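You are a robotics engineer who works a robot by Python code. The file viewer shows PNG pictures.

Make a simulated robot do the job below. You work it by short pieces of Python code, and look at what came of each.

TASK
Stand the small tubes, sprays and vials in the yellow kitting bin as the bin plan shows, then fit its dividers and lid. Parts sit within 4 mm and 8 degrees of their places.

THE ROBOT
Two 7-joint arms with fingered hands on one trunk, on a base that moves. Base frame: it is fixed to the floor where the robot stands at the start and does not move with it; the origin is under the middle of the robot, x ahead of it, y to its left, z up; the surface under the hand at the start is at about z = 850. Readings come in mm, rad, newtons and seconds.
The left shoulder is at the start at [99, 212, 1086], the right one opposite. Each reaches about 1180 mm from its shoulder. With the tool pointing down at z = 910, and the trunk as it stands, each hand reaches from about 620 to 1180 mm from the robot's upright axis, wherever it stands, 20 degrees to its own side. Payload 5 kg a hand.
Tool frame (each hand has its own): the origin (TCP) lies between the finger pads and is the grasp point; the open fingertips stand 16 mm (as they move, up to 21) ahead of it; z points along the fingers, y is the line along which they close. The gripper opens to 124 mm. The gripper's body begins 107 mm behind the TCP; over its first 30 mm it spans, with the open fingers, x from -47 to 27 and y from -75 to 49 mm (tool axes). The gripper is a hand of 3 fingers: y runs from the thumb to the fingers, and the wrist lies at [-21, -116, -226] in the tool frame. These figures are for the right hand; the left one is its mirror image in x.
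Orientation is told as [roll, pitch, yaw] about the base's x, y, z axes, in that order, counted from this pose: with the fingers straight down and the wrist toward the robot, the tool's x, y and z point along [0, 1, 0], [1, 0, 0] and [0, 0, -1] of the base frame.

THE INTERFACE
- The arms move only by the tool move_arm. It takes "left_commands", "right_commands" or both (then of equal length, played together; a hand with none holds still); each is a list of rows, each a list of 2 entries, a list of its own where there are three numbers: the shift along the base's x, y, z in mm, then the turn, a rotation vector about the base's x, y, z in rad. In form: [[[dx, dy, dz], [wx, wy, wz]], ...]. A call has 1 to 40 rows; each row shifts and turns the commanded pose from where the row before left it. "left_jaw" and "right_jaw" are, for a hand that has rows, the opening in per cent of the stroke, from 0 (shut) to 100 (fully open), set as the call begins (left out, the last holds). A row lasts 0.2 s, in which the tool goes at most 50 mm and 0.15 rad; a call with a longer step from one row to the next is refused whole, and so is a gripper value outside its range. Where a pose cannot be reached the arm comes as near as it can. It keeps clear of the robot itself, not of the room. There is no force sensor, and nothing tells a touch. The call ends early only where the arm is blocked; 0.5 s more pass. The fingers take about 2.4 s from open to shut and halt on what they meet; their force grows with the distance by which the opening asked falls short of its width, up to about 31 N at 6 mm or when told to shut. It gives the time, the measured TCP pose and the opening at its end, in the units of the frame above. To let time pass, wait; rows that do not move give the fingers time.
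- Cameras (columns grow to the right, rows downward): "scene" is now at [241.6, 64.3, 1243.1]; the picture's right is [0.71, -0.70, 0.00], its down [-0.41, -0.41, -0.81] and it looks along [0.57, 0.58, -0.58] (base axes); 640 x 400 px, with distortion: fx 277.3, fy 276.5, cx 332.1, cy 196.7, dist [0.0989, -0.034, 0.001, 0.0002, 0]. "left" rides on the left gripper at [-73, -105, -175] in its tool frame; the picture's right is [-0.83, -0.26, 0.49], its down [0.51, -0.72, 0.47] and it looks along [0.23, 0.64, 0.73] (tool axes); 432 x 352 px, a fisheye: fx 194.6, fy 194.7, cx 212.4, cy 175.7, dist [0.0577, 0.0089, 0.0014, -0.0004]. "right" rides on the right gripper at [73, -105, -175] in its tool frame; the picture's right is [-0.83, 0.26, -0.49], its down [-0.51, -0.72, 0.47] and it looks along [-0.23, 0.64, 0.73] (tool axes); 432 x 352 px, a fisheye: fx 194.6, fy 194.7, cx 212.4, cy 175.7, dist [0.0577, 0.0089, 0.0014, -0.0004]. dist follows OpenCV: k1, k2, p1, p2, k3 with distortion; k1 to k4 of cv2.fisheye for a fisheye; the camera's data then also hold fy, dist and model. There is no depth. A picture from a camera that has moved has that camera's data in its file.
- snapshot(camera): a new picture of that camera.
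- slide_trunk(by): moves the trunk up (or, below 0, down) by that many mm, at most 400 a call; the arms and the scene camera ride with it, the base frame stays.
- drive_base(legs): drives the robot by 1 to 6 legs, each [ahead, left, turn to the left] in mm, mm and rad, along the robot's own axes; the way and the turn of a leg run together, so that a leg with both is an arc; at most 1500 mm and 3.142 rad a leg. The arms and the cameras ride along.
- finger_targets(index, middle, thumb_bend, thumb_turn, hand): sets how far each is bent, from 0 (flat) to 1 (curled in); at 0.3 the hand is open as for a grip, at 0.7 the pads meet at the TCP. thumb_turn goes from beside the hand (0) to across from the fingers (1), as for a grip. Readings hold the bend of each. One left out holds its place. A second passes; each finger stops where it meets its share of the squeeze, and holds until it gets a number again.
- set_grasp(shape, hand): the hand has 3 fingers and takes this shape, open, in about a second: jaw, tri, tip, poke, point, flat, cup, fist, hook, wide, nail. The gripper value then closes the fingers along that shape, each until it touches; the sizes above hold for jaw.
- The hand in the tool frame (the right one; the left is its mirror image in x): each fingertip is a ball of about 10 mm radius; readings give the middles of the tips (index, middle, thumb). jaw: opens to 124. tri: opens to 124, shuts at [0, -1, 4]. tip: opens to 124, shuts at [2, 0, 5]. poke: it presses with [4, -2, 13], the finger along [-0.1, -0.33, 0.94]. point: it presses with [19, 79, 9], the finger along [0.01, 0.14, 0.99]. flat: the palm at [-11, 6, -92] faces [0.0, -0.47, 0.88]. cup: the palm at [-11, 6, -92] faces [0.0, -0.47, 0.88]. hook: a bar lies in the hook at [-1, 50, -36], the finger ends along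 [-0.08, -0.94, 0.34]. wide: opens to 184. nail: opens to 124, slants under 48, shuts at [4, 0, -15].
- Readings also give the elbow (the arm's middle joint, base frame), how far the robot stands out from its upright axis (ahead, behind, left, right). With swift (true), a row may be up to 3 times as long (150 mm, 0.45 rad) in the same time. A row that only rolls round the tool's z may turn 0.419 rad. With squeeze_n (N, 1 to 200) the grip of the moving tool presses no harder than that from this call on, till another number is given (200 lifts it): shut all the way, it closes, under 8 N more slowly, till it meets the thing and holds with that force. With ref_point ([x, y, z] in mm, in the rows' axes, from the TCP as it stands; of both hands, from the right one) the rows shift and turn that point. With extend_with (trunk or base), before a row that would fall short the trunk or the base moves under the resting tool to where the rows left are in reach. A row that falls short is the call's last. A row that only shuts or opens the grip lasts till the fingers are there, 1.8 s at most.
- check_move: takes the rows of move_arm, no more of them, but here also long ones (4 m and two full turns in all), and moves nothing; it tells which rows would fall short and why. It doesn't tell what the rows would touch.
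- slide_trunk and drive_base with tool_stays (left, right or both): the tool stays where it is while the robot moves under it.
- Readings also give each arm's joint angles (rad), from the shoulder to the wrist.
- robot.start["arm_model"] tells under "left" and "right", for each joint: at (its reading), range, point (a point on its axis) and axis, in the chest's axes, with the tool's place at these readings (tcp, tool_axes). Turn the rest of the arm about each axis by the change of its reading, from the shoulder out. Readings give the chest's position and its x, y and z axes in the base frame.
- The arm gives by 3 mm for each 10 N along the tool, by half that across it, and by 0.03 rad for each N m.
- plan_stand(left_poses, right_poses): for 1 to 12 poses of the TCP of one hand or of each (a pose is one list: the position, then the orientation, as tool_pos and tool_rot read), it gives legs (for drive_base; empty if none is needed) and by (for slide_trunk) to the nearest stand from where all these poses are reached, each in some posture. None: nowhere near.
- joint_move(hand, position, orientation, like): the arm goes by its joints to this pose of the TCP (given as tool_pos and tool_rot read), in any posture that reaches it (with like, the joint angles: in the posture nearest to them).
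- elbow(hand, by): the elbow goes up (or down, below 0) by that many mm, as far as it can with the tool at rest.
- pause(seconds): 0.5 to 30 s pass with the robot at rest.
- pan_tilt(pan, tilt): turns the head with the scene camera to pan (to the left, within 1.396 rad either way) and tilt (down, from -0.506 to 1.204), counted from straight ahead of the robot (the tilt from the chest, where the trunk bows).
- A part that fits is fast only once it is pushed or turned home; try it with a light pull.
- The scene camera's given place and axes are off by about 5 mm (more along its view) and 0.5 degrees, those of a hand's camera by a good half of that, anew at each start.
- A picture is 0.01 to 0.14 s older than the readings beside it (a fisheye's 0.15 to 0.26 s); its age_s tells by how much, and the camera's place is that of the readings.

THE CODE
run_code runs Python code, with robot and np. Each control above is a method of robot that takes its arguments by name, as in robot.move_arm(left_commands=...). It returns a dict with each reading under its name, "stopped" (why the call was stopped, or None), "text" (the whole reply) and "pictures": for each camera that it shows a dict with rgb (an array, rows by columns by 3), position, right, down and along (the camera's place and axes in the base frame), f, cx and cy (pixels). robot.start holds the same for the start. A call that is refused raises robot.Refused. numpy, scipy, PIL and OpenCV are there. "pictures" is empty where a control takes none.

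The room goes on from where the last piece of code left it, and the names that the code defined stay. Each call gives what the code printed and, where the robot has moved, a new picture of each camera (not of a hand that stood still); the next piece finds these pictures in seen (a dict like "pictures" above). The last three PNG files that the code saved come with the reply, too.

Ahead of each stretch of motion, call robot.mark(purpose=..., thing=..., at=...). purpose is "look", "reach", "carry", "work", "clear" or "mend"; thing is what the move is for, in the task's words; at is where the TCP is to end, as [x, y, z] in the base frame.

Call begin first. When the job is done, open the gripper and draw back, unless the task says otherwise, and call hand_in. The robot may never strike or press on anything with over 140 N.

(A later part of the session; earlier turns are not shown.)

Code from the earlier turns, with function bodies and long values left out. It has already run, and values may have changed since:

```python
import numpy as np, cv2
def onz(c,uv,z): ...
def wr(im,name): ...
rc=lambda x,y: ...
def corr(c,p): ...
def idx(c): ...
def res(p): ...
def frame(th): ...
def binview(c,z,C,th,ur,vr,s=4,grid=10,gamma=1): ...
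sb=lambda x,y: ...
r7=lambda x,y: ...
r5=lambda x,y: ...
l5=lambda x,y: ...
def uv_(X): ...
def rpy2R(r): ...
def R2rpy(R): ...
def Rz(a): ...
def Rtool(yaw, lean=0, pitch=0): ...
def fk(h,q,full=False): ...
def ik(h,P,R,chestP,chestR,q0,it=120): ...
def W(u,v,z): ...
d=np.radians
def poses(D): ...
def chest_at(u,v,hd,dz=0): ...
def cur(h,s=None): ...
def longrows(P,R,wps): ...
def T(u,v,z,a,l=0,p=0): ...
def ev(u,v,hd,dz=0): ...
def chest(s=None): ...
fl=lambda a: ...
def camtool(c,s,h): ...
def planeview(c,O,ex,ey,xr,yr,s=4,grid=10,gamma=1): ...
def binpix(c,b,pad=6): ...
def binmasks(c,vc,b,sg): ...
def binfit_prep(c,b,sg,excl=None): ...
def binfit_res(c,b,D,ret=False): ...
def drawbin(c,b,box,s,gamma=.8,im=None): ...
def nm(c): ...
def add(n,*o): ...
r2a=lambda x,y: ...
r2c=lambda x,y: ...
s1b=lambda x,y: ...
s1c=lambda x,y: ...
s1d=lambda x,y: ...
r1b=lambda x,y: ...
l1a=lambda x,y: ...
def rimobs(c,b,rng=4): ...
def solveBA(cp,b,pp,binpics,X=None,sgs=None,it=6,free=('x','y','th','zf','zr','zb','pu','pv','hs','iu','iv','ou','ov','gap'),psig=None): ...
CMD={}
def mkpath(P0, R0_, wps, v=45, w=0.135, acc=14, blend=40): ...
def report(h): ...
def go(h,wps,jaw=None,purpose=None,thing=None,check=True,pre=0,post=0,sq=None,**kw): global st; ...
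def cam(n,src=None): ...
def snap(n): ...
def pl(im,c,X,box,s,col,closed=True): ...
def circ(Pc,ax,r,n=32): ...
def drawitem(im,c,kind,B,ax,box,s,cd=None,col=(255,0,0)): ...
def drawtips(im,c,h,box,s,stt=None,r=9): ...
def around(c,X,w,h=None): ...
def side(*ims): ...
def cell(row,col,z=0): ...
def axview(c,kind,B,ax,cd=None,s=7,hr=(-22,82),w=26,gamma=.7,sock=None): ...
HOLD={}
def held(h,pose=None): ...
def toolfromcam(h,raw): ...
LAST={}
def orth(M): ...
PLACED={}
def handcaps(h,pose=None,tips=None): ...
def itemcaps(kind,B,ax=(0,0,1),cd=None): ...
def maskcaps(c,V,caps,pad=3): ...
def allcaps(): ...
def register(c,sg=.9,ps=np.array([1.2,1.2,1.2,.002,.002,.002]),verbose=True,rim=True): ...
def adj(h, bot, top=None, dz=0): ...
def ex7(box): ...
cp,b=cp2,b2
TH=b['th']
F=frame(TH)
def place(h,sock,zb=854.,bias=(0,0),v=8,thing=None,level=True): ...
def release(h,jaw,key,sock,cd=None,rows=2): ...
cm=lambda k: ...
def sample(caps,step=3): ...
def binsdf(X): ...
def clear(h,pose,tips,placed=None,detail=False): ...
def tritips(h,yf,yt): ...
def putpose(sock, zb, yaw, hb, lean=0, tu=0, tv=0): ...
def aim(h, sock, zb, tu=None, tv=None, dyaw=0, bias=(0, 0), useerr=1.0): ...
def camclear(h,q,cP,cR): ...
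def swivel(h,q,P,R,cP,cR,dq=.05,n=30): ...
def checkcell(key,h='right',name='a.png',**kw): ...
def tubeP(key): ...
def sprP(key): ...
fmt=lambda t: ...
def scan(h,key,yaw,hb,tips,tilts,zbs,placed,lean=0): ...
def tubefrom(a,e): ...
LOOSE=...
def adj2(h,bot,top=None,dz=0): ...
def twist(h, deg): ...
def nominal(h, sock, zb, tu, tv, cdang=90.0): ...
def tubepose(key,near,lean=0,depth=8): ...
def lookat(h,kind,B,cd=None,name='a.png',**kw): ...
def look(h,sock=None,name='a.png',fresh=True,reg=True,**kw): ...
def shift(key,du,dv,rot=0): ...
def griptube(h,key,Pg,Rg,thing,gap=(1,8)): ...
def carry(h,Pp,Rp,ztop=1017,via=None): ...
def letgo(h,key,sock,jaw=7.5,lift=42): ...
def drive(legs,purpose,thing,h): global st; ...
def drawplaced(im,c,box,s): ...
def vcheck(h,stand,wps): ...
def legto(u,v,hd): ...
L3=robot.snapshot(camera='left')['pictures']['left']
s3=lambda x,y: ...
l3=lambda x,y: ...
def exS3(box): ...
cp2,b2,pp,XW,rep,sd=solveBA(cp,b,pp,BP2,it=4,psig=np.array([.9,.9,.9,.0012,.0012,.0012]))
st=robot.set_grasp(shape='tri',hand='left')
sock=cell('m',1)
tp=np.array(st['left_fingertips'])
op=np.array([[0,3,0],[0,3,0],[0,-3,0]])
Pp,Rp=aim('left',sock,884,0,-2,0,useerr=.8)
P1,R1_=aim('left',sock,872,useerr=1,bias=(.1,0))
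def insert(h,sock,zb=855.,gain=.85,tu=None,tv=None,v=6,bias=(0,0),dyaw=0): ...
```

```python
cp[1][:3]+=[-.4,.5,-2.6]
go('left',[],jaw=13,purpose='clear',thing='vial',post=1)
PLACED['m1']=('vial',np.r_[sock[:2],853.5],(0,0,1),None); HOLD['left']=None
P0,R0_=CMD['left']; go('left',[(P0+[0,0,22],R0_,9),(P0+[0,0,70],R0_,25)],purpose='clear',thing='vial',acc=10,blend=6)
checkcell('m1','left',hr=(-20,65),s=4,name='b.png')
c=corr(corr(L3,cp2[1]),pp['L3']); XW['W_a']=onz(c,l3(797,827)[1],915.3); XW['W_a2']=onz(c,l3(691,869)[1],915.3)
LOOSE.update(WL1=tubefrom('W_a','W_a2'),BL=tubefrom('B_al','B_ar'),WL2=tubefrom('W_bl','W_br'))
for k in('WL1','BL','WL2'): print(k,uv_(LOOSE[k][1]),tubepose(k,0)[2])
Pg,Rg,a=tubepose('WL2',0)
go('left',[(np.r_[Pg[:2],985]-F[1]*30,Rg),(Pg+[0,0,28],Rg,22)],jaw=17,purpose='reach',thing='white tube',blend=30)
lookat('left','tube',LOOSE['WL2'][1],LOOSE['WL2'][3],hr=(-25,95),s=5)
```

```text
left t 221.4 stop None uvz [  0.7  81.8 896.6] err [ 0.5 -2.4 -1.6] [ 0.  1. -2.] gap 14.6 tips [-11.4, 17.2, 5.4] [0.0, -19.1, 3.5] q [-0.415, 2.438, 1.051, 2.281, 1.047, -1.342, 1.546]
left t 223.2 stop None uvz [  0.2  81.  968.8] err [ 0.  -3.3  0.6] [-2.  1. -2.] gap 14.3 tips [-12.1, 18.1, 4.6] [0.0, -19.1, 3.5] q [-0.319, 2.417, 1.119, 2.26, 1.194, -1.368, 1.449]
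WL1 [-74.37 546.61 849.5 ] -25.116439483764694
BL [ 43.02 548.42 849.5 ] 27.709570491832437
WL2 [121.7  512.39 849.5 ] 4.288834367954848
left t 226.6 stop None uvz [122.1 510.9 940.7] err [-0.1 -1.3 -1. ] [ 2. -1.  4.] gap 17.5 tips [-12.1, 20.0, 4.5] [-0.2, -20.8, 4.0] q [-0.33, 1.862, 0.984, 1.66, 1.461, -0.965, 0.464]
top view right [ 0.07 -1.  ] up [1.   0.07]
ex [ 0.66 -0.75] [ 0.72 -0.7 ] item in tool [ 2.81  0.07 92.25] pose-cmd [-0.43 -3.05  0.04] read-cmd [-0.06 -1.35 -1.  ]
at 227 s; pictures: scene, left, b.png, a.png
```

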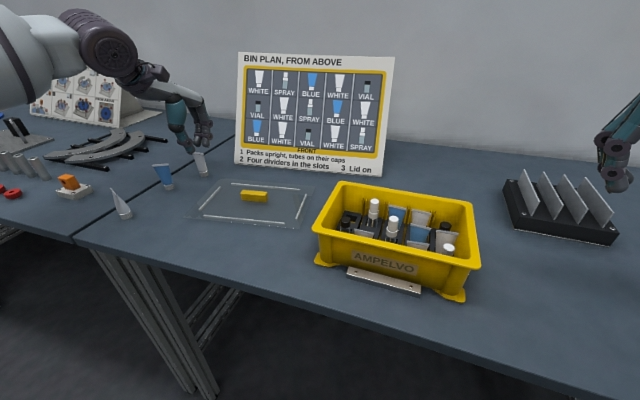

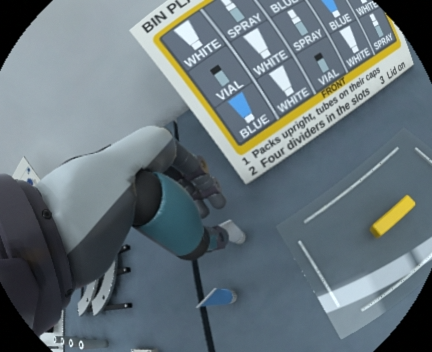

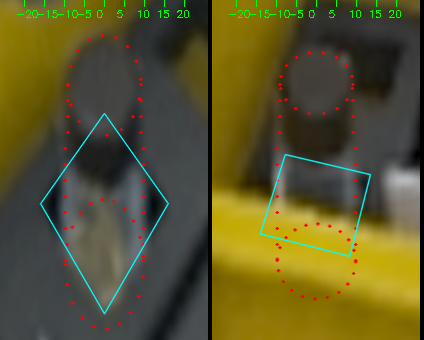

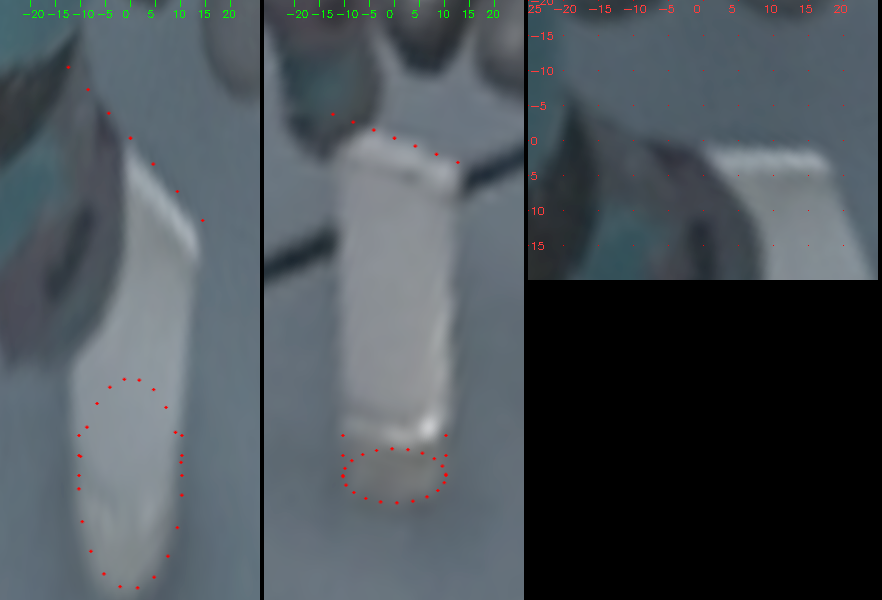

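```python
Pg=Pg+F[1]*2.2-F[0]*.6
griptube('left','WL2',Pg,Rg,'white tube',gap=(0,8)); H=HOLD['left']; H['B']=np.array([-0.2,-1.3,65.]); 
sock=cell('b',1); tp=np.array(st['left_fingertips']); assert tp[:2,1].mean()-tp[2,1]>21.5
for tu,tv in((-9,0),(-11,0),(-11,-2),(-13,-2)): print(tu,tv,[fmt(clear('left',nominal('left',sock,zb,tu,tv),tp+op,detail=True)) for zb in (857,860)])
Pp,Rp=nominal('left',sock,881,-10,-1); carry('left',Pp+F[1]*2+F[0]*.5,Rp)
look('left',sock,hr=(-35,88),s=6)
```

```text
left t 227.8 stop None uvz [123.2 511.7 913.6] err [ 1.5 -2.7 -0.1] [4. 0. 4.] gap 17.5 tips [-12.1, 20.0, 4.5] [-0.2, -20.8, 4.0] q [-0.356, 1.859, 0.96, 1.667, 1.438, -0.92, 0.48]
left t 229.2 stop None uvz [123.1 512.1 914.1] err [ 1.4 -2.4  0.4] [ 4. -1.  4.] gap 2.1 tips [-11.5, 10.2, 5.0] [-0.4, -13.1, 4.5] q [-0.354, 1.857, 0.96, 1.667, 1.438, -0.92, 0.478]
[[-11.5  10.2   5. ]
 [ 11.4   9.5   5.1]
 [ -0.4 -13.1   4.5]]
twist 1.750854186542836
-9 0 ['(-1.0,9.3)', '(-0.1,11.7)']
-11 0 ['(1.7,7.4)', '(2.5,9.9)']
-11 -2 ['(1.7,7.5)', '(2.5,9.9)']
-13 -2 ['(4.5,5.6)', '(5.2,8.1)']
left t 233.4 stop None uvz [ 33.7  87.7 943.9] err [ 1.2 -1.3 -1.3] [ 2.  3. -2.] gap 0.0 tips [-12.9, 9.3, 5.9] [-0.4, -13.1, 4.5] q [-0.393, 2.299, 1.086, 2.281, 0.955, -1.176, 1.543]
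  reg [-1.25 -0.12 -2.  ] [-0.7  1.5  0.6] [(9900, 0.19), (24, 0.53)]
crimp dir 90.1
bottom [ 41.66  89.11 881.7 ] axis [-9.7 -1. ] ex [ 0.55 -0.83] [ 0.25 -0.97] pose-cmd [-0.53 -0.93  0.74] [ 1.  5. -1.] read-cmd [ 1.2  -1.26 -1.33]
off socket [-0.35  1.15]
at 233 s; pictures: scene, left, a.png
```

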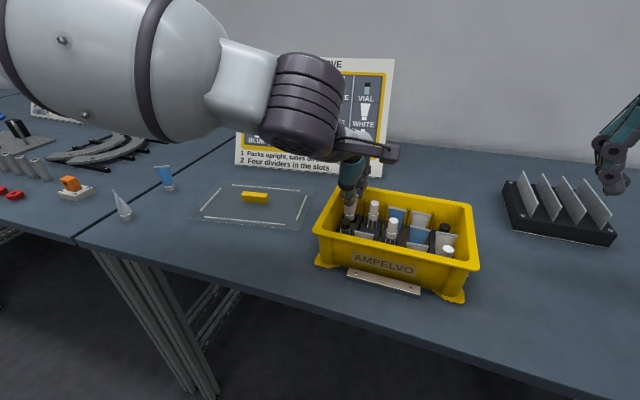

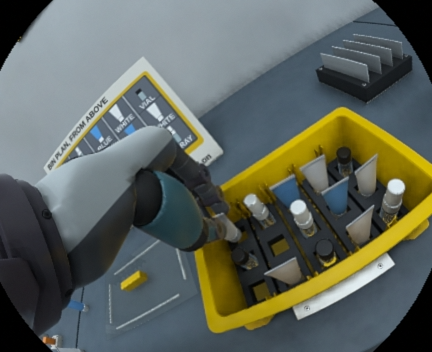

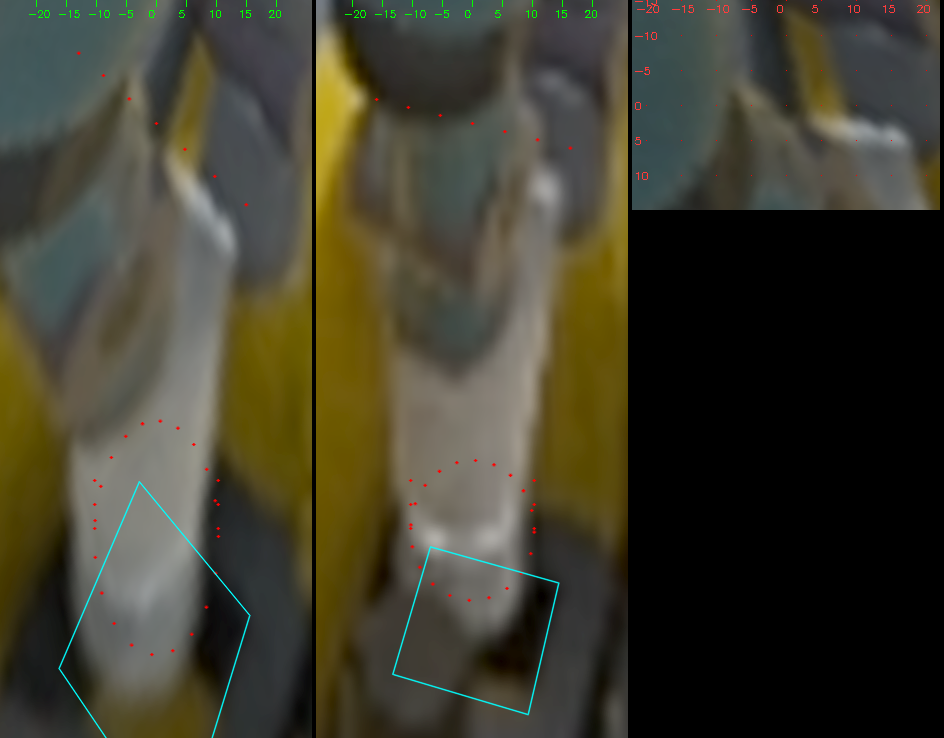

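```python
adj2('left',(-2.6,1.75),(-1,1.7),dz=-4); twist('left',-8)
tp=np.array(st['left_fingertips'])
for tu in(-7,-8,-9): print(tu,[fmt(clear('left',aim('left',sock,zb,tu,-1,7,useerr=0),tp+op,detail=True)) for zb in (857,860)])
P1,R1_=aim('left',sock,873,-8,-1,7,useerr=1,bias=(.3,0))
go('left',[(P1,R1_,4)],purpose='carry',thing='white tube',acc=3)
look('left',sock,hr=(-35,88),s=6)
```

```text
in hand [ 1.48 -3.92 68.59] [-0.    1.34]
-7 ['(-3.3,13.6)', '(-2.1,14.3)']
-8 ['(-1.9,13.4)', '(-0.8,14.0)']
-9 ['(-0.6,12.8)', '(0.5,13.8)']
left t 236.1 stop None uvz [ 36.6  84.8 940.6] err [ 0.9 -1.7  0. ] [ 2. -6. -3.] gap 0.0 tips [-12.9, 9.3, 5.9] [-0.4, -13.1, 4.5] q [-0.412, 2.337, 1.105, 2.274, 0.953, -1.269, 1.665]
  reg [ 0.85  0.49 -0.84] [-0.5  1.5  0.6] [(11918, 0.24), (19, 0.46)]
crimp dir 88.9
bottom [ 43.57  87.57 871.53] axis [-8.5 -1.1] ex [ 0.64 -0.76] [ 0.24 -0.97] pose-cmd [ 0.11 -1.41 -0.8 ] [ 2. -4. -5.] read-cmd [ 0.94 -1.66  0.04]
off socket [ 1.56 -0.39]
at 236 s; pictures: scene, left, a.png
```

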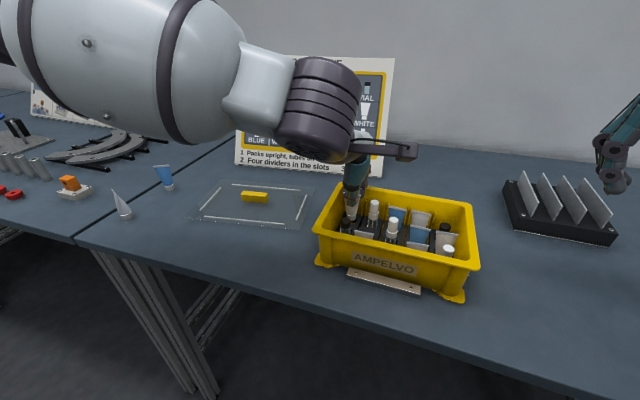

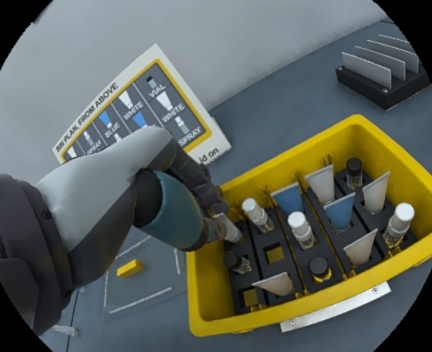

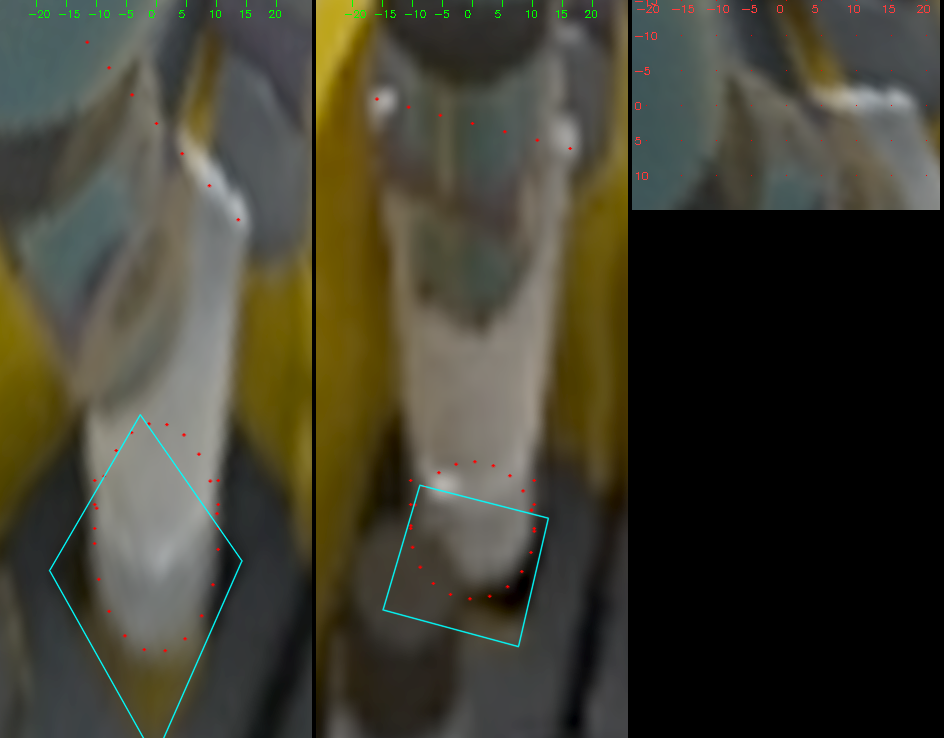

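```python
adj2('left',(-.7,-.75),(-.3,-.5),dz=2.5)
insert('left',sock,859,v=4.5,bias=(.4,0),tu=-9.3,tv=-1)
look('left',sock,hr=(-25,88),s=5)
```

```text
in hand [ 0.79 -4.61 65.96] [0.18 1.7 ]
left t 237.8 stop None uvz [ 33.9  85.5 924.2] err [-0.5 -1.8 -1.2] [3. 1. 7.] gap 0.0 tips [-12.9, 9.3, 5.9] [-0.4, -13.1, 4.5] q [-0.431, 2.34, 1.086, 2.29, 0.901, -1.279, 1.707]
  reg [-0.45  0.36 -1.82] [-0.4  0.7  0.9] [(11742, 0.21), (17, 0.48)]
crimp dir 89.4
bottom [ 41.58  88.53 860.46] axis [-8.8 -1.1] ex [ 0.65 -0.76] [ 0.25 -0.97] pose-cmd [-0.24 -0.76  0.73] [3. 4. 4.] read-cmd [-0.48 -1.82 -1.21]
off socket [-0.43  0.57]
at 238 s; pictures: scene, left, a.png
```

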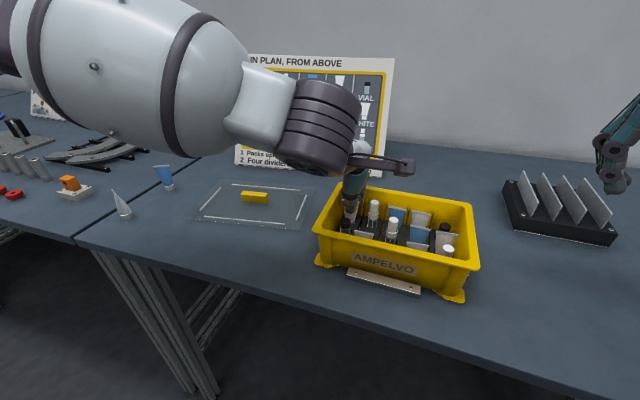

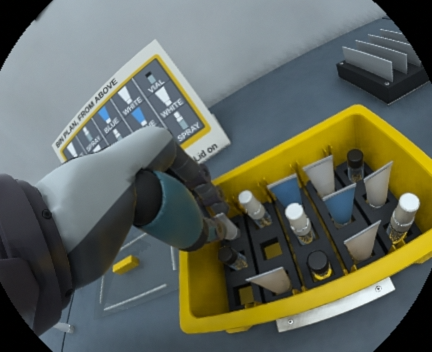

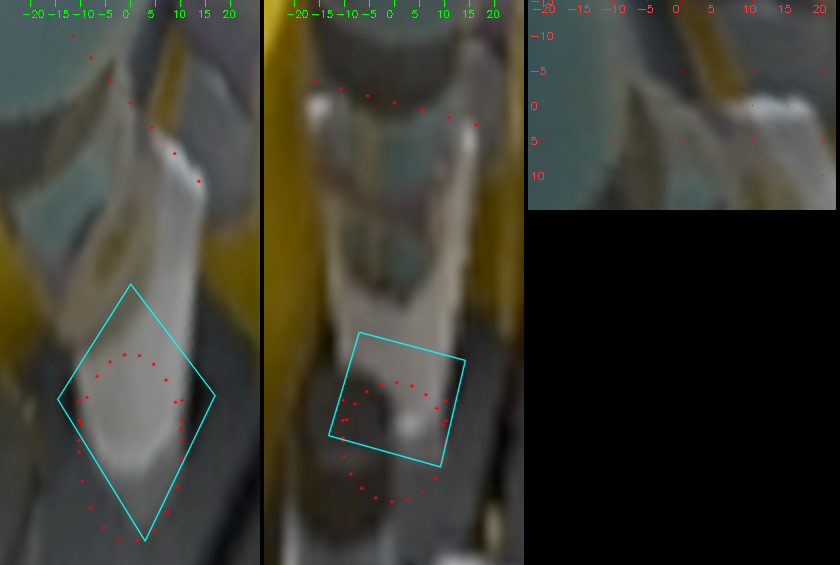

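```python
import inspect
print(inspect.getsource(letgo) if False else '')
print(sock, uv_(sock) if len(sock)==3 else None)
letgo('left','b1',sock,jaw=6.5)
checkcell('b1','left')
```

```text
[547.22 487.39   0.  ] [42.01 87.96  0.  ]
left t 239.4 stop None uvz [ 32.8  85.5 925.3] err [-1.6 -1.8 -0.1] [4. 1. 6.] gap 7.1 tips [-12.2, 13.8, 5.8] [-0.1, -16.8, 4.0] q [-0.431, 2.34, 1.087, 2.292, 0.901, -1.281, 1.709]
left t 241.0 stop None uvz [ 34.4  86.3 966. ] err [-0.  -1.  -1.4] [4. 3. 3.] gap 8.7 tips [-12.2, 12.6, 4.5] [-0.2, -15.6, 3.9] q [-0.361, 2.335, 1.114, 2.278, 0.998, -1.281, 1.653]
at 241 s; pictures: scene, left, a.png
```

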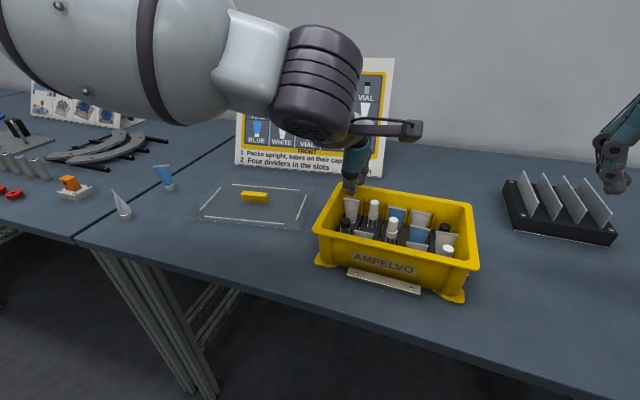

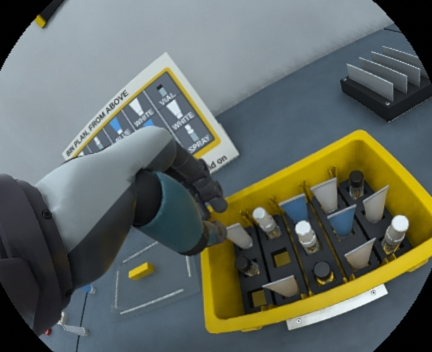

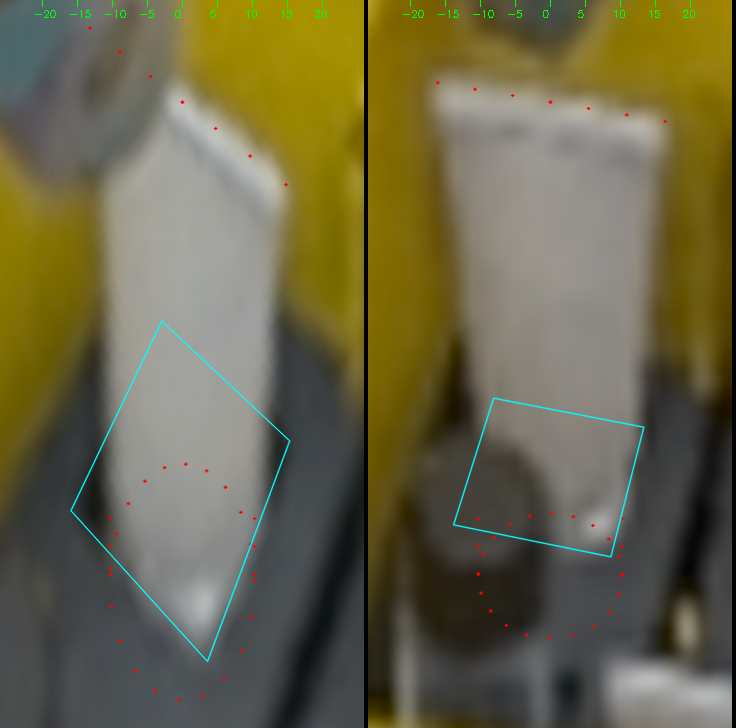

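```python
cs=register(snap('scene'),.7)
ims=[]
for k in ['WL1','BL']:
    kind,B,ax,cd=LOOSE[k]
    i1,e=axview(cs,'tube',B,np.array([0,0,1.]),cd); ims.append(i1); print(k,uv_(B),F@cd,F@e)
wr(side(*ims),'a.png')
for k in ['WL1','BL']:
    Pg,Rg,a=tubepose(k,0); print(k,uv_(Pg),a)
```

```text
reg [-0.29  0.44 -0.74] [-0.8 -0.3  0.3] [(878, 0.22), (27, 0.3)]
WL1 [-74.37 546.61 849.5 ] [-0.42 -0.91  0.  ] [ 0.87 -0.49  0.  ]
BL [ 43.02 548.42 849.5 ] [-0.46  0.89  0.  ] [ 0.79 -0.61  0.  ]
WL1 [-74.   546.22 913.7 ] -25.116439483764694
BL [ 43.56 548.48 913.7 ] 27.709570491832437
at 241 s; pictures: a.png
```

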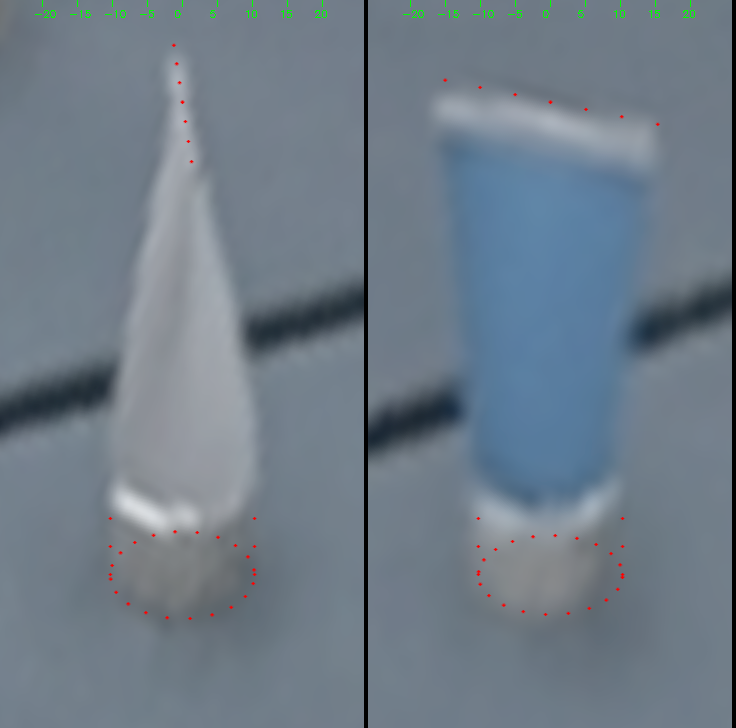

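```python
h='left'; key='WL1'
Pg,Rg,a=tubepose(key,-20)
go(h,[(W(15,170,995),Rtool(TH+d(-8))),(Pg+[0,0,70],Rg),(Pg+[0,0,28],Rg,20)],jaw=17,purpose='reach',thing='white tube')
kind,B,ax,cd=LOOSE[key]
lookat(h,kind,B,cd)
```

```text
left t 244.6 stop None uvz [-72.3 543.2 941.7] err [ 1.7 -3.1  0. ] [ 4. -3.  3.] gap 21.2 tips [-12.4, 19.8, 5.1] [-0.4, -20.9, 4.0] q [-0.173, 1.417, 1.058, 1.881, 1.723, -1.223, -0.293]
top view right [-0.42 -0.91] up [ 0.91 -0.42]
ex [ 0.2  -0.98] [ 0.87 -0.49] item in tool [ 1.19 -2.05 91.81] pose-cmd [ 0.91 -1.98 -0.4 ] read-cmd [ 1.71 -3.06  0.  ]
at 245 s; pictures: scene, left, a.png
```

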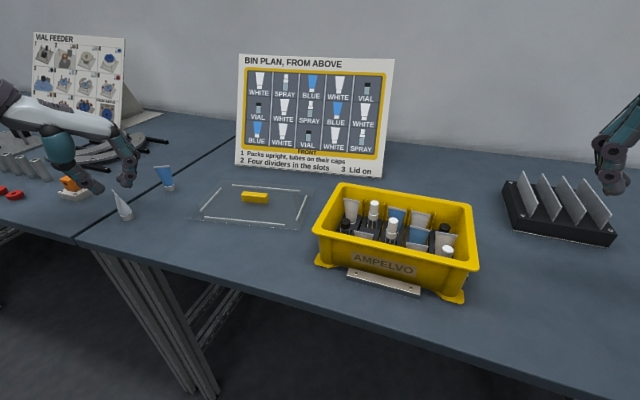

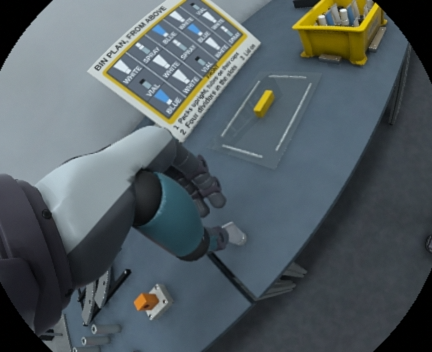

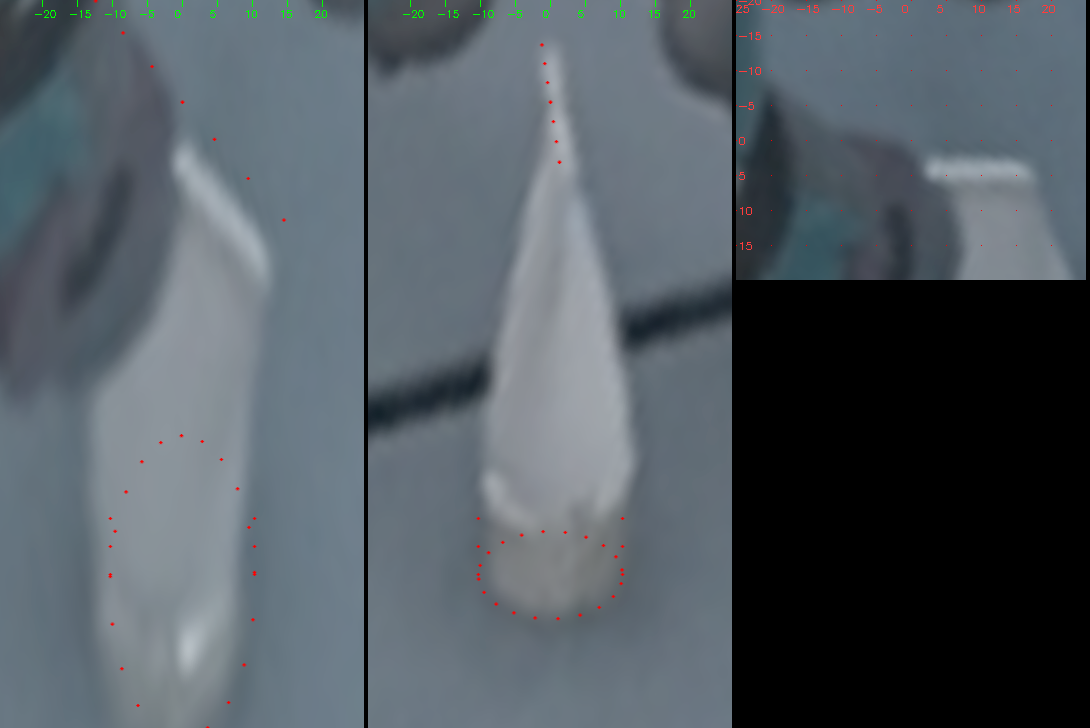

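```python
cs=LAST['sc']
im,e=axview(cs,'tube',B,np.array([0,0,1.]),cd,s=6,hr=(30,130),w=45)
P_,R_=cur(h); tips=np.array(st['left_fingertips'])
ex=e; axz=np.array([0,0,1.]); n=np.cross(ex,axz)
for t in tips:
    X=P_+R_@t; dv=X-cs['position']; k=((B-cs['position'])@n)/(dv@n); Y=cs['position']+dv*k-B
    print(Y@ex,Y@axz,k)
    cv2.circle(im,(int((Y@ex+45)*6),int((130-Y@axz)*6)),int(9.5*6*k),(0,255,0),1)
wr(im,'a.png')
```

```text
24.70994377649713 80.90969932816893 1.020208202092485
22.595546051504197 93.28730409271952 0.982182179843942
-17.40047564164109 86.28799685272816 1.0062323282860715
at 245 s; pictures: a.png
```

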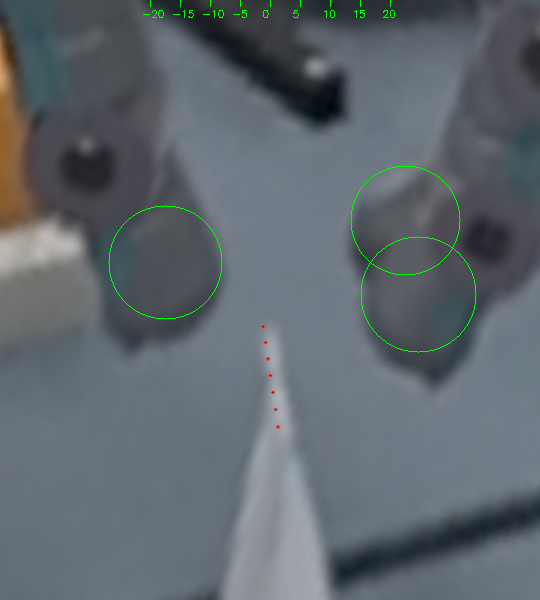

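```python
Pg2=Pg+Rg@np.array([0.5,-3.5,0])
griptube(h,key,Pg2,Rg,'white tube',gap=(0,8))
print(HOLD[h]); HOLD[h]['B']=np.array([0,-1.5,65.5])
look(h,reg=False)
```

```text
left t 245.7 stop None uvz [-76.3 546.6 912.3] err [ 0.6 -1.6 -1.4] [ 6. -4.  3.] gap 21.2 tips [-12.4, 19.8, 5.1] [-0.4, -20.9, 4.0] q [-0.185, 1.393, 1.021, 1.892, 1.703, -1.182, -0.314]
left t 247.1 stop None uvz [-76.4 546.6 912.6] err [ 0.5 -1.5 -1.1] [ 4. -3.  3.] gap 2.8 tips [-11.9, 10.8, 4.7] [0.1, -12.9, 3.0] q [-0.183, 1.393, 1.021, 1.892, 1.703, -1.182, -0.312]
[[-11.9  10.8   4.7]
 [ 12.4   9.6   5.4]
 [  0.1 -12.9   3. ]]
twist 2.8271245781612757
{'kind': 'tube', 'B': array([-0.3,  2.7, 64.2]), 'ax': array([ 0.,  0., -1.]), 'cd': array([ 1.  , -0.05,  0.  ]), 'thing': 'white tube'}
crimp dir 67.8
bottom [-77.98 548.3  847.48] axis [-0.  -0.3] ex [ 0.18 -0.98] [ 0.87 -0.49] pose-cmd [ 0.31 -0.87 -0.72] [ 6. -0.  2.] read-cmd [ 0.54 -1.54 -1.1 ]
at 247 s; pictures: scene, left, a.png
```

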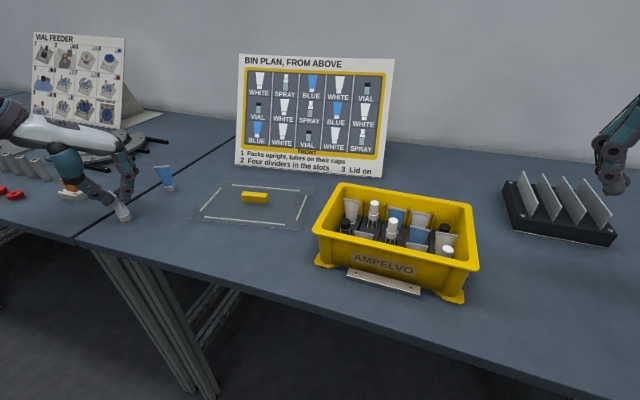

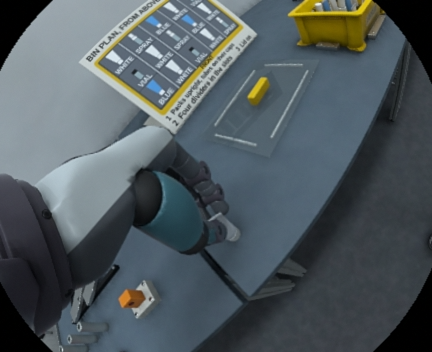

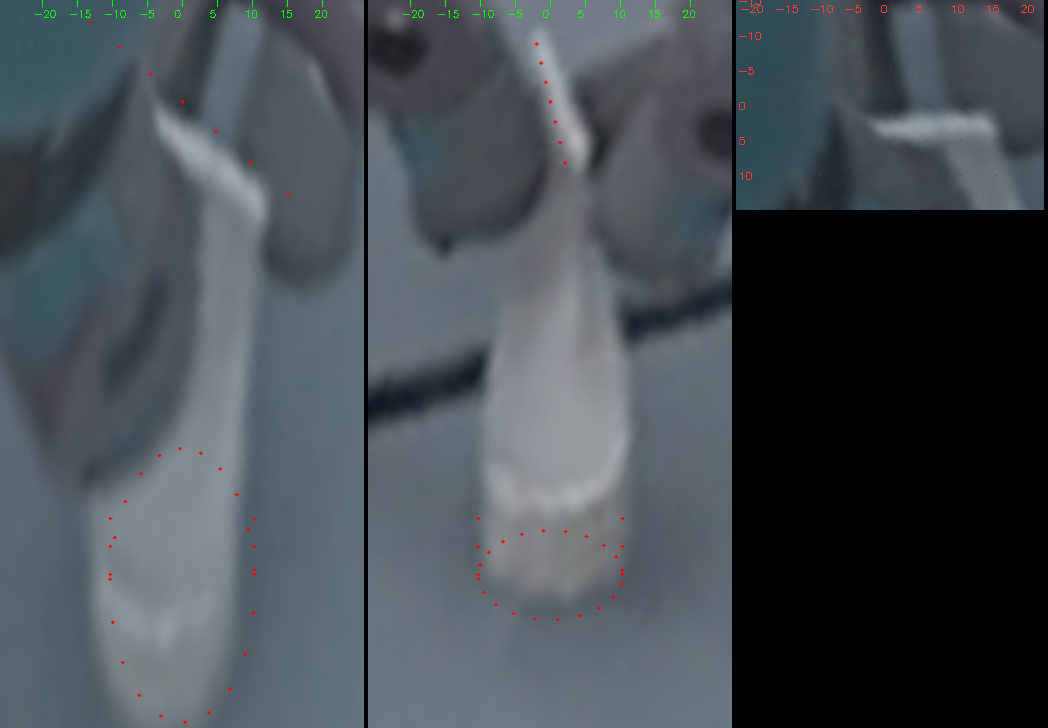

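```python
sock=cell('m',2); tips=np.array(st['left_fingertips']); print(op)
for zb in (855,857,859):
  for tu in (-6,-4,-2,0,2,4):
    p=nominal(h,sock,zb,tu,0); print(zb,tu,clear(h,p,tips,detail=True),clear(h,p,tips+op,detail=True))
```

```text
[[ 0  3  0]
 [ 0  3  0]
 [ 0 -3  0]]
855 -6 (np.float64(19.0), np.float64(1.5)) (np.float64(17.2), np.float64(-0.3))
855 -4 (np.float64(22.4), np.float64(4.0)) (np.float64(20.6), np.float64(2.2))
855 -2 (np.float64(25.8), np.float64(4.4)) (np.float64(23.8), np.float64(2.8))
855 0 (np.float64(22.7), np.float64(2.2)) (np.float64(22.1), np.float64(0.6))
855 2 (np.float64(19.1), np.float64(0.1)) (np.float64(18.5), np.float64(-1.4))
855 4 (np.float64(15.6), np.float64(-1.9)) (np.float64(14.9), np.float64(-3.2))
857 -6 (np.float64(19.8), np.float64(2.9)) (np.float64(18.0), np.float64(1.1))
857 -4 (np.float64(23.2), np.float64(5.4)) (np.float64(21.2), np.float64(3.5))
857 -2 (np.float64(26.4), np.float64(5.2)) (np.float64(24.5), np.float64(3.6))
857 0 (np.float64(23.9), np.float64(3.0)) (np.float64(23.3), np.float64(1.5))
857 2 (np.float64(20.4), np.float64(0.9)) (np.float64(19.8), np.float64(-0.5))
857 4 (np.float64(16.8), np.float64(-1.1)) (np.float64(16.3), np.float64(-2.4))
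859 -6 (np.float64(20.7), np.float64(4.4)) (np.float64(18.7), np.float64(2.5))
859 -4 (np.float64(23.9), np.float64(6.8)) (np.float64(22.0), np.float64(4.8))
859 -2 (np.float64(27.1), np.float64(6.1)) (np.float64(25.1), np.float64(4.7))
859 0 (np.float64(25.2), np.float64(3.9)) (np.float64(24.7), np.float64(2.5))
859 2 (np.float64(21.7), np.float64(1.8)) (np.float64(21.2), np.float64(0.5))
859 4 (np.float64(18.2), np.float64(-0.2)) (np.float64(17.7), np.float64(-1.4))
at 247 s; pictures: none, as the robot has not moved
```

```python
HOLD[h]['B']=np.array([1.5,-1.5,65.])
Pp,Rp=nominal(h,sock,880,-3,0)
carry(h,Pp,Rp)
look(h,sock)
```

```text
left t 251.8 stop None uvz [ -1.8  41.  943.6] err [ 0.2 -1.4 -1.4] [-2.  0.  0.] gap 0.4 tips [-12.3, 9.8, 4.5] [-0.7, -13.8, 4.0] q [-0.379, 2.384, 1.126, 2.281, 1.129, -1.19, 1.555]
  reg [-1.38  0.02  0.89] [-1.4 -0.6  0.8] [(4936, 0.27), (22, 0.58)]
crimp dir 90.0
bottom [  1.14  43.94 880.32] axis [-3.  0.] ex [ 0.55 -0.83] [ 0.16 -0.99] pose-cmd [ 1.19 -0.04  0.32] [-0.  1.  1.] read-cmd [ 0.23 -1.43 -1.39]
off socket [ 1.14 -0.05]
at 252 s; pictures: scene, left, a.png
```

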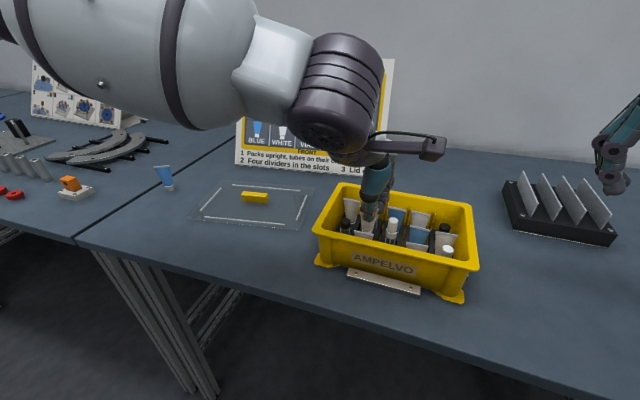

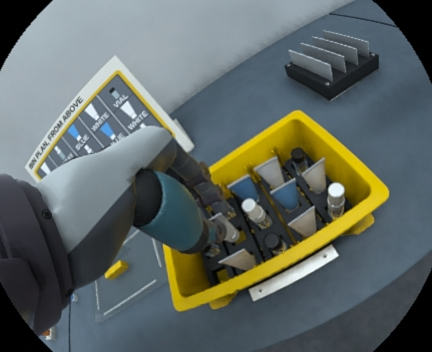

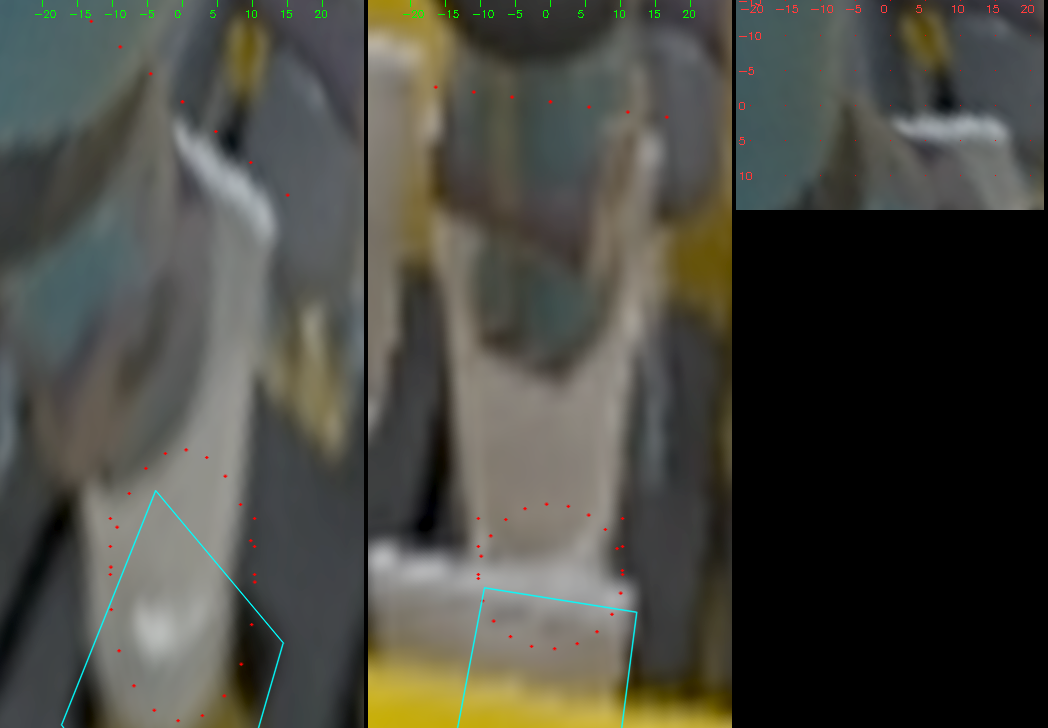

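```python
adj(h,(-2.7,-0.8),(-1.8,-0.9),dz=-1.5)
look(h,sock,fresh=False,hr=(-50,75),s=6)
```

```text
in hand [ 1.31 -6.34 66.5 ] [0.51 2.02]
crimp dir 90.0
bottom [ -3.61  43.98 878.57] axis [-0.9  0.4] ex [ 0.55 -0.84] [ 0.16 -0.99] pose-cmd [ 1.19 -0.04  0.32] [-0.  1.  1.] read-cmd [ 0.23 -1.43 -1.39]
off socket [-3.61 -0.  ]
at 252 s; pictures: a.png
```

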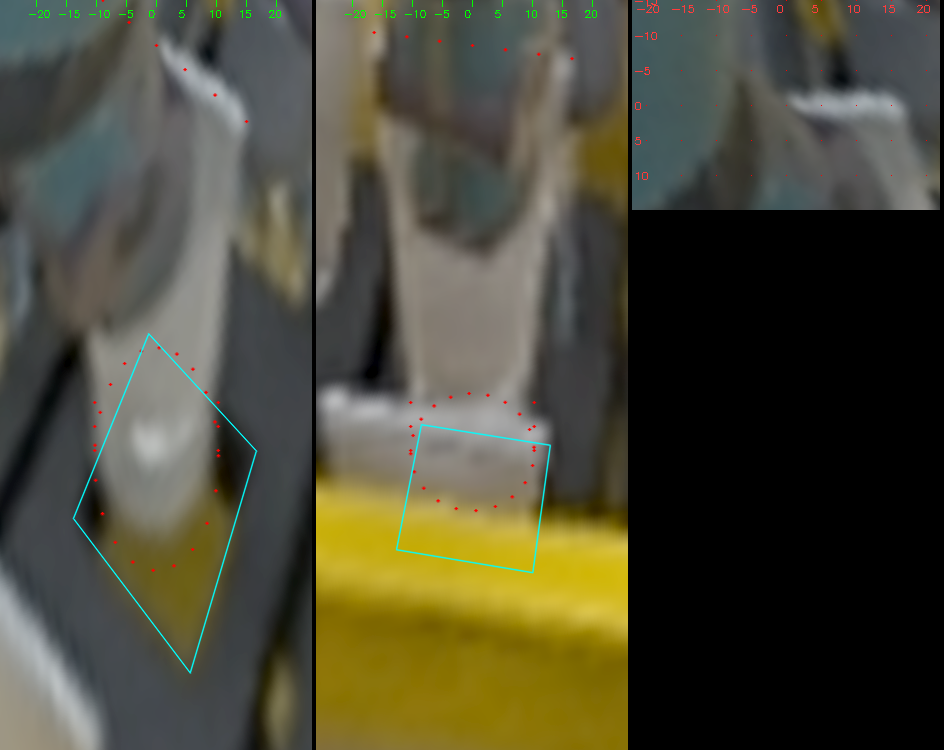

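```python
adj2(h,(2.2,1.3),(1.2,0.4),0)
look(h,sock,fresh=False,hr=(-50,75),s=6)
```

```text
in hand [ 2.71 -4.2  66.61] [-0.29  1.21]
crimp dir 90.0
bottom [ -1.41  45.28 878.57] axis [-1.8 -0.4] ex [ 0.54 -0.84] [ 0.15 -0.99] pose-cmd [ 1.19 -0.04  0.32] [-0.  1.  1.] read-cmd [ 0.23 -1.43 -1.39]
off socket [-1.41  1.3 ]
at 252 s; pictures: a.png
```

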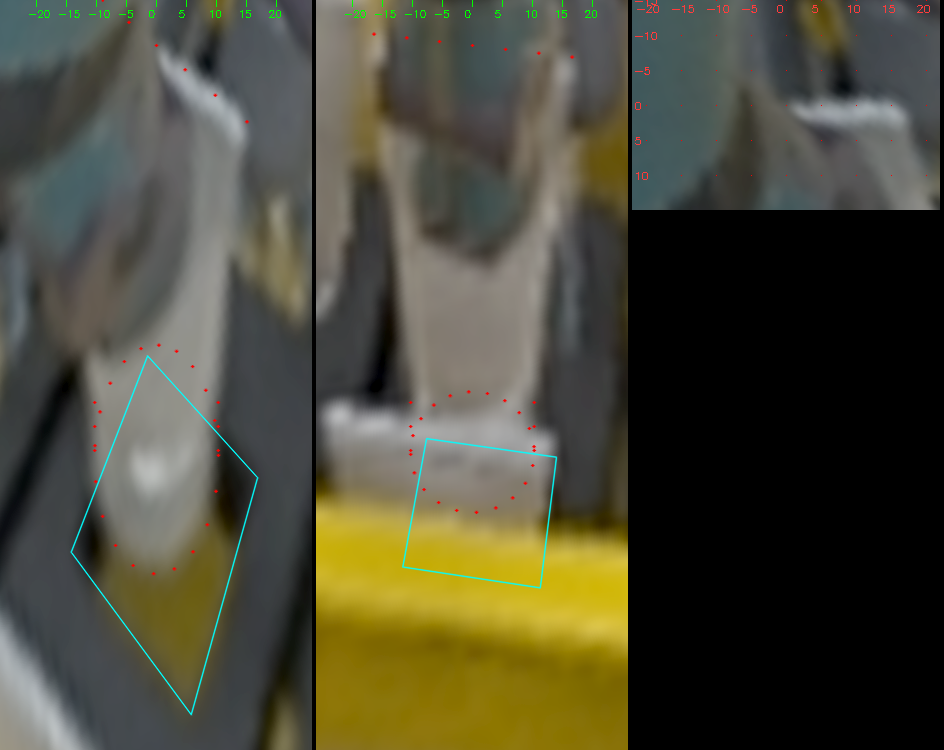

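```python
p=aim(h,sock,857,-2,0); tips=np.array(st['left_fingertips']); print(clear(h,p,tips,detail=True),clear(h,p,tips+op,detail=True))
insert(h,sock,857,tu=-2.5,tv=0,bias=(0,-0.2))
look(h,sock,hr=(-40,80),s=6)
```

```text
(np.float64(25.5), np.float64(5.3)) (np.float64(23.5), np.float64(3.7))
left t 253.6 stop None uvz [ -1.6  40.  921.7] err [ 0.1 -1.5 -1.7] [ 1. -1.  1.] gap 0.4 tips [-12.3, 9.8, 4.5] [-0.7, -13.8, 4.0] q [-0.408, 2.388, 1.101, 2.297, 1.056, -1.182, 1.604]
  reg [-0.02  0.7   0.53] [-1.1  0.2  1. ] [(4296, 0.24), (21, 0.93)]
crimp dir 90.0
bottom [ -0.96  44.82 856.79] axis [-2.5 -0.1] ex [ 0.54 -0.84] [ 0.16 -0.99] pose-cmd [0.41 0.74 0.11] [1. 0. 1.] read-cmd [ 0.07 -1.55 -1.73]
off socket [-0.96  0.84]
at 254 s; pictures: scene, left, a.png
```

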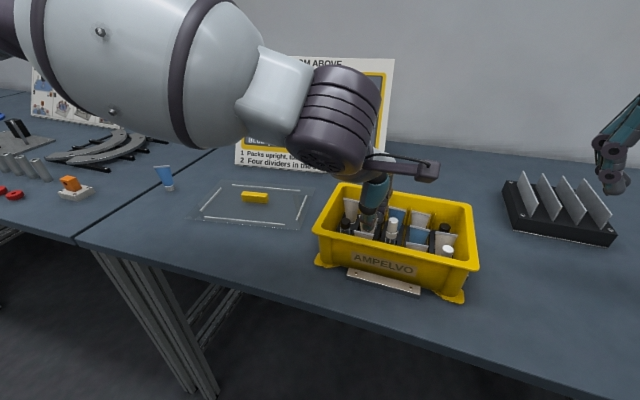

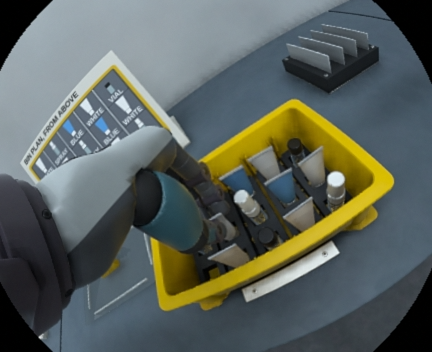

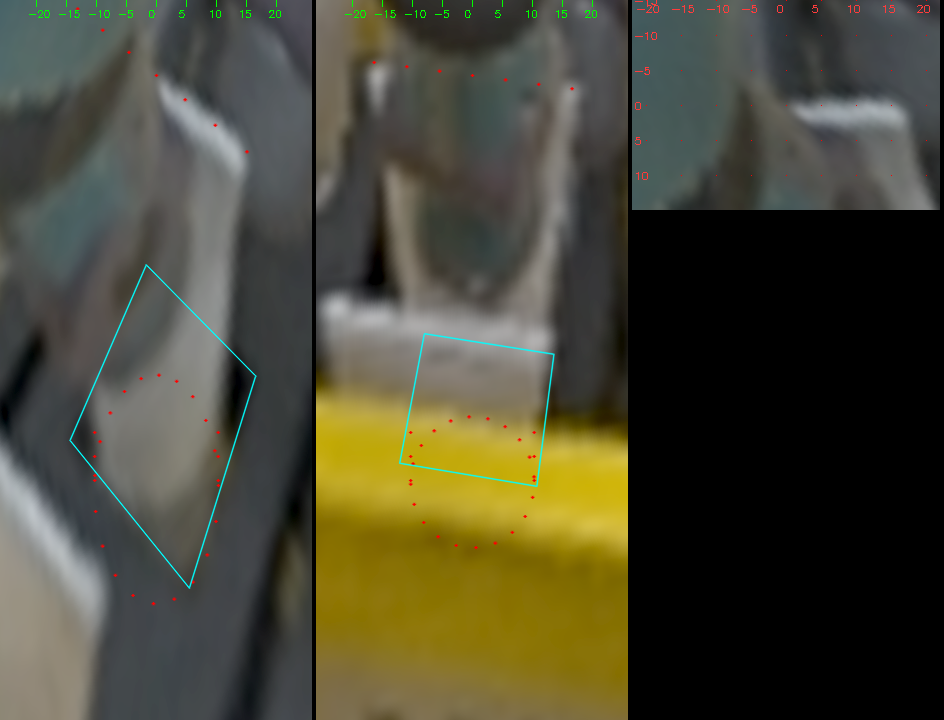

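```python
letgo(h,'m2',sock,jaw=6.5)
checkcell('m2','left')
```

```text
left t 254.7 stop None uvz [ -1.5  40.1 921.8] err [ 0.1 -1.5 -1.6] [ 3. -1.  1.] gap 6.2 tips [-13.1, 13.5, 5.5] [0.1, -15.7, 4.2] q [-0.407, 2.388, 1.101, 2.297, 1.056, -1.182, 1.602]
left t 256.3 stop None uvz [ -0.2  41.1 965.6] err [ 1.4 -0.4  0.2] [ 3. -1.  1.] gap 5.7 tips [-13.1, 13.5, 5.5] [0.1, -14.3, 3.7] q [-0.351, 2.377, 1.14, 2.279, 1.155, -1.196, 1.543]
at 256 s; pictures: scene, left, a.png
```

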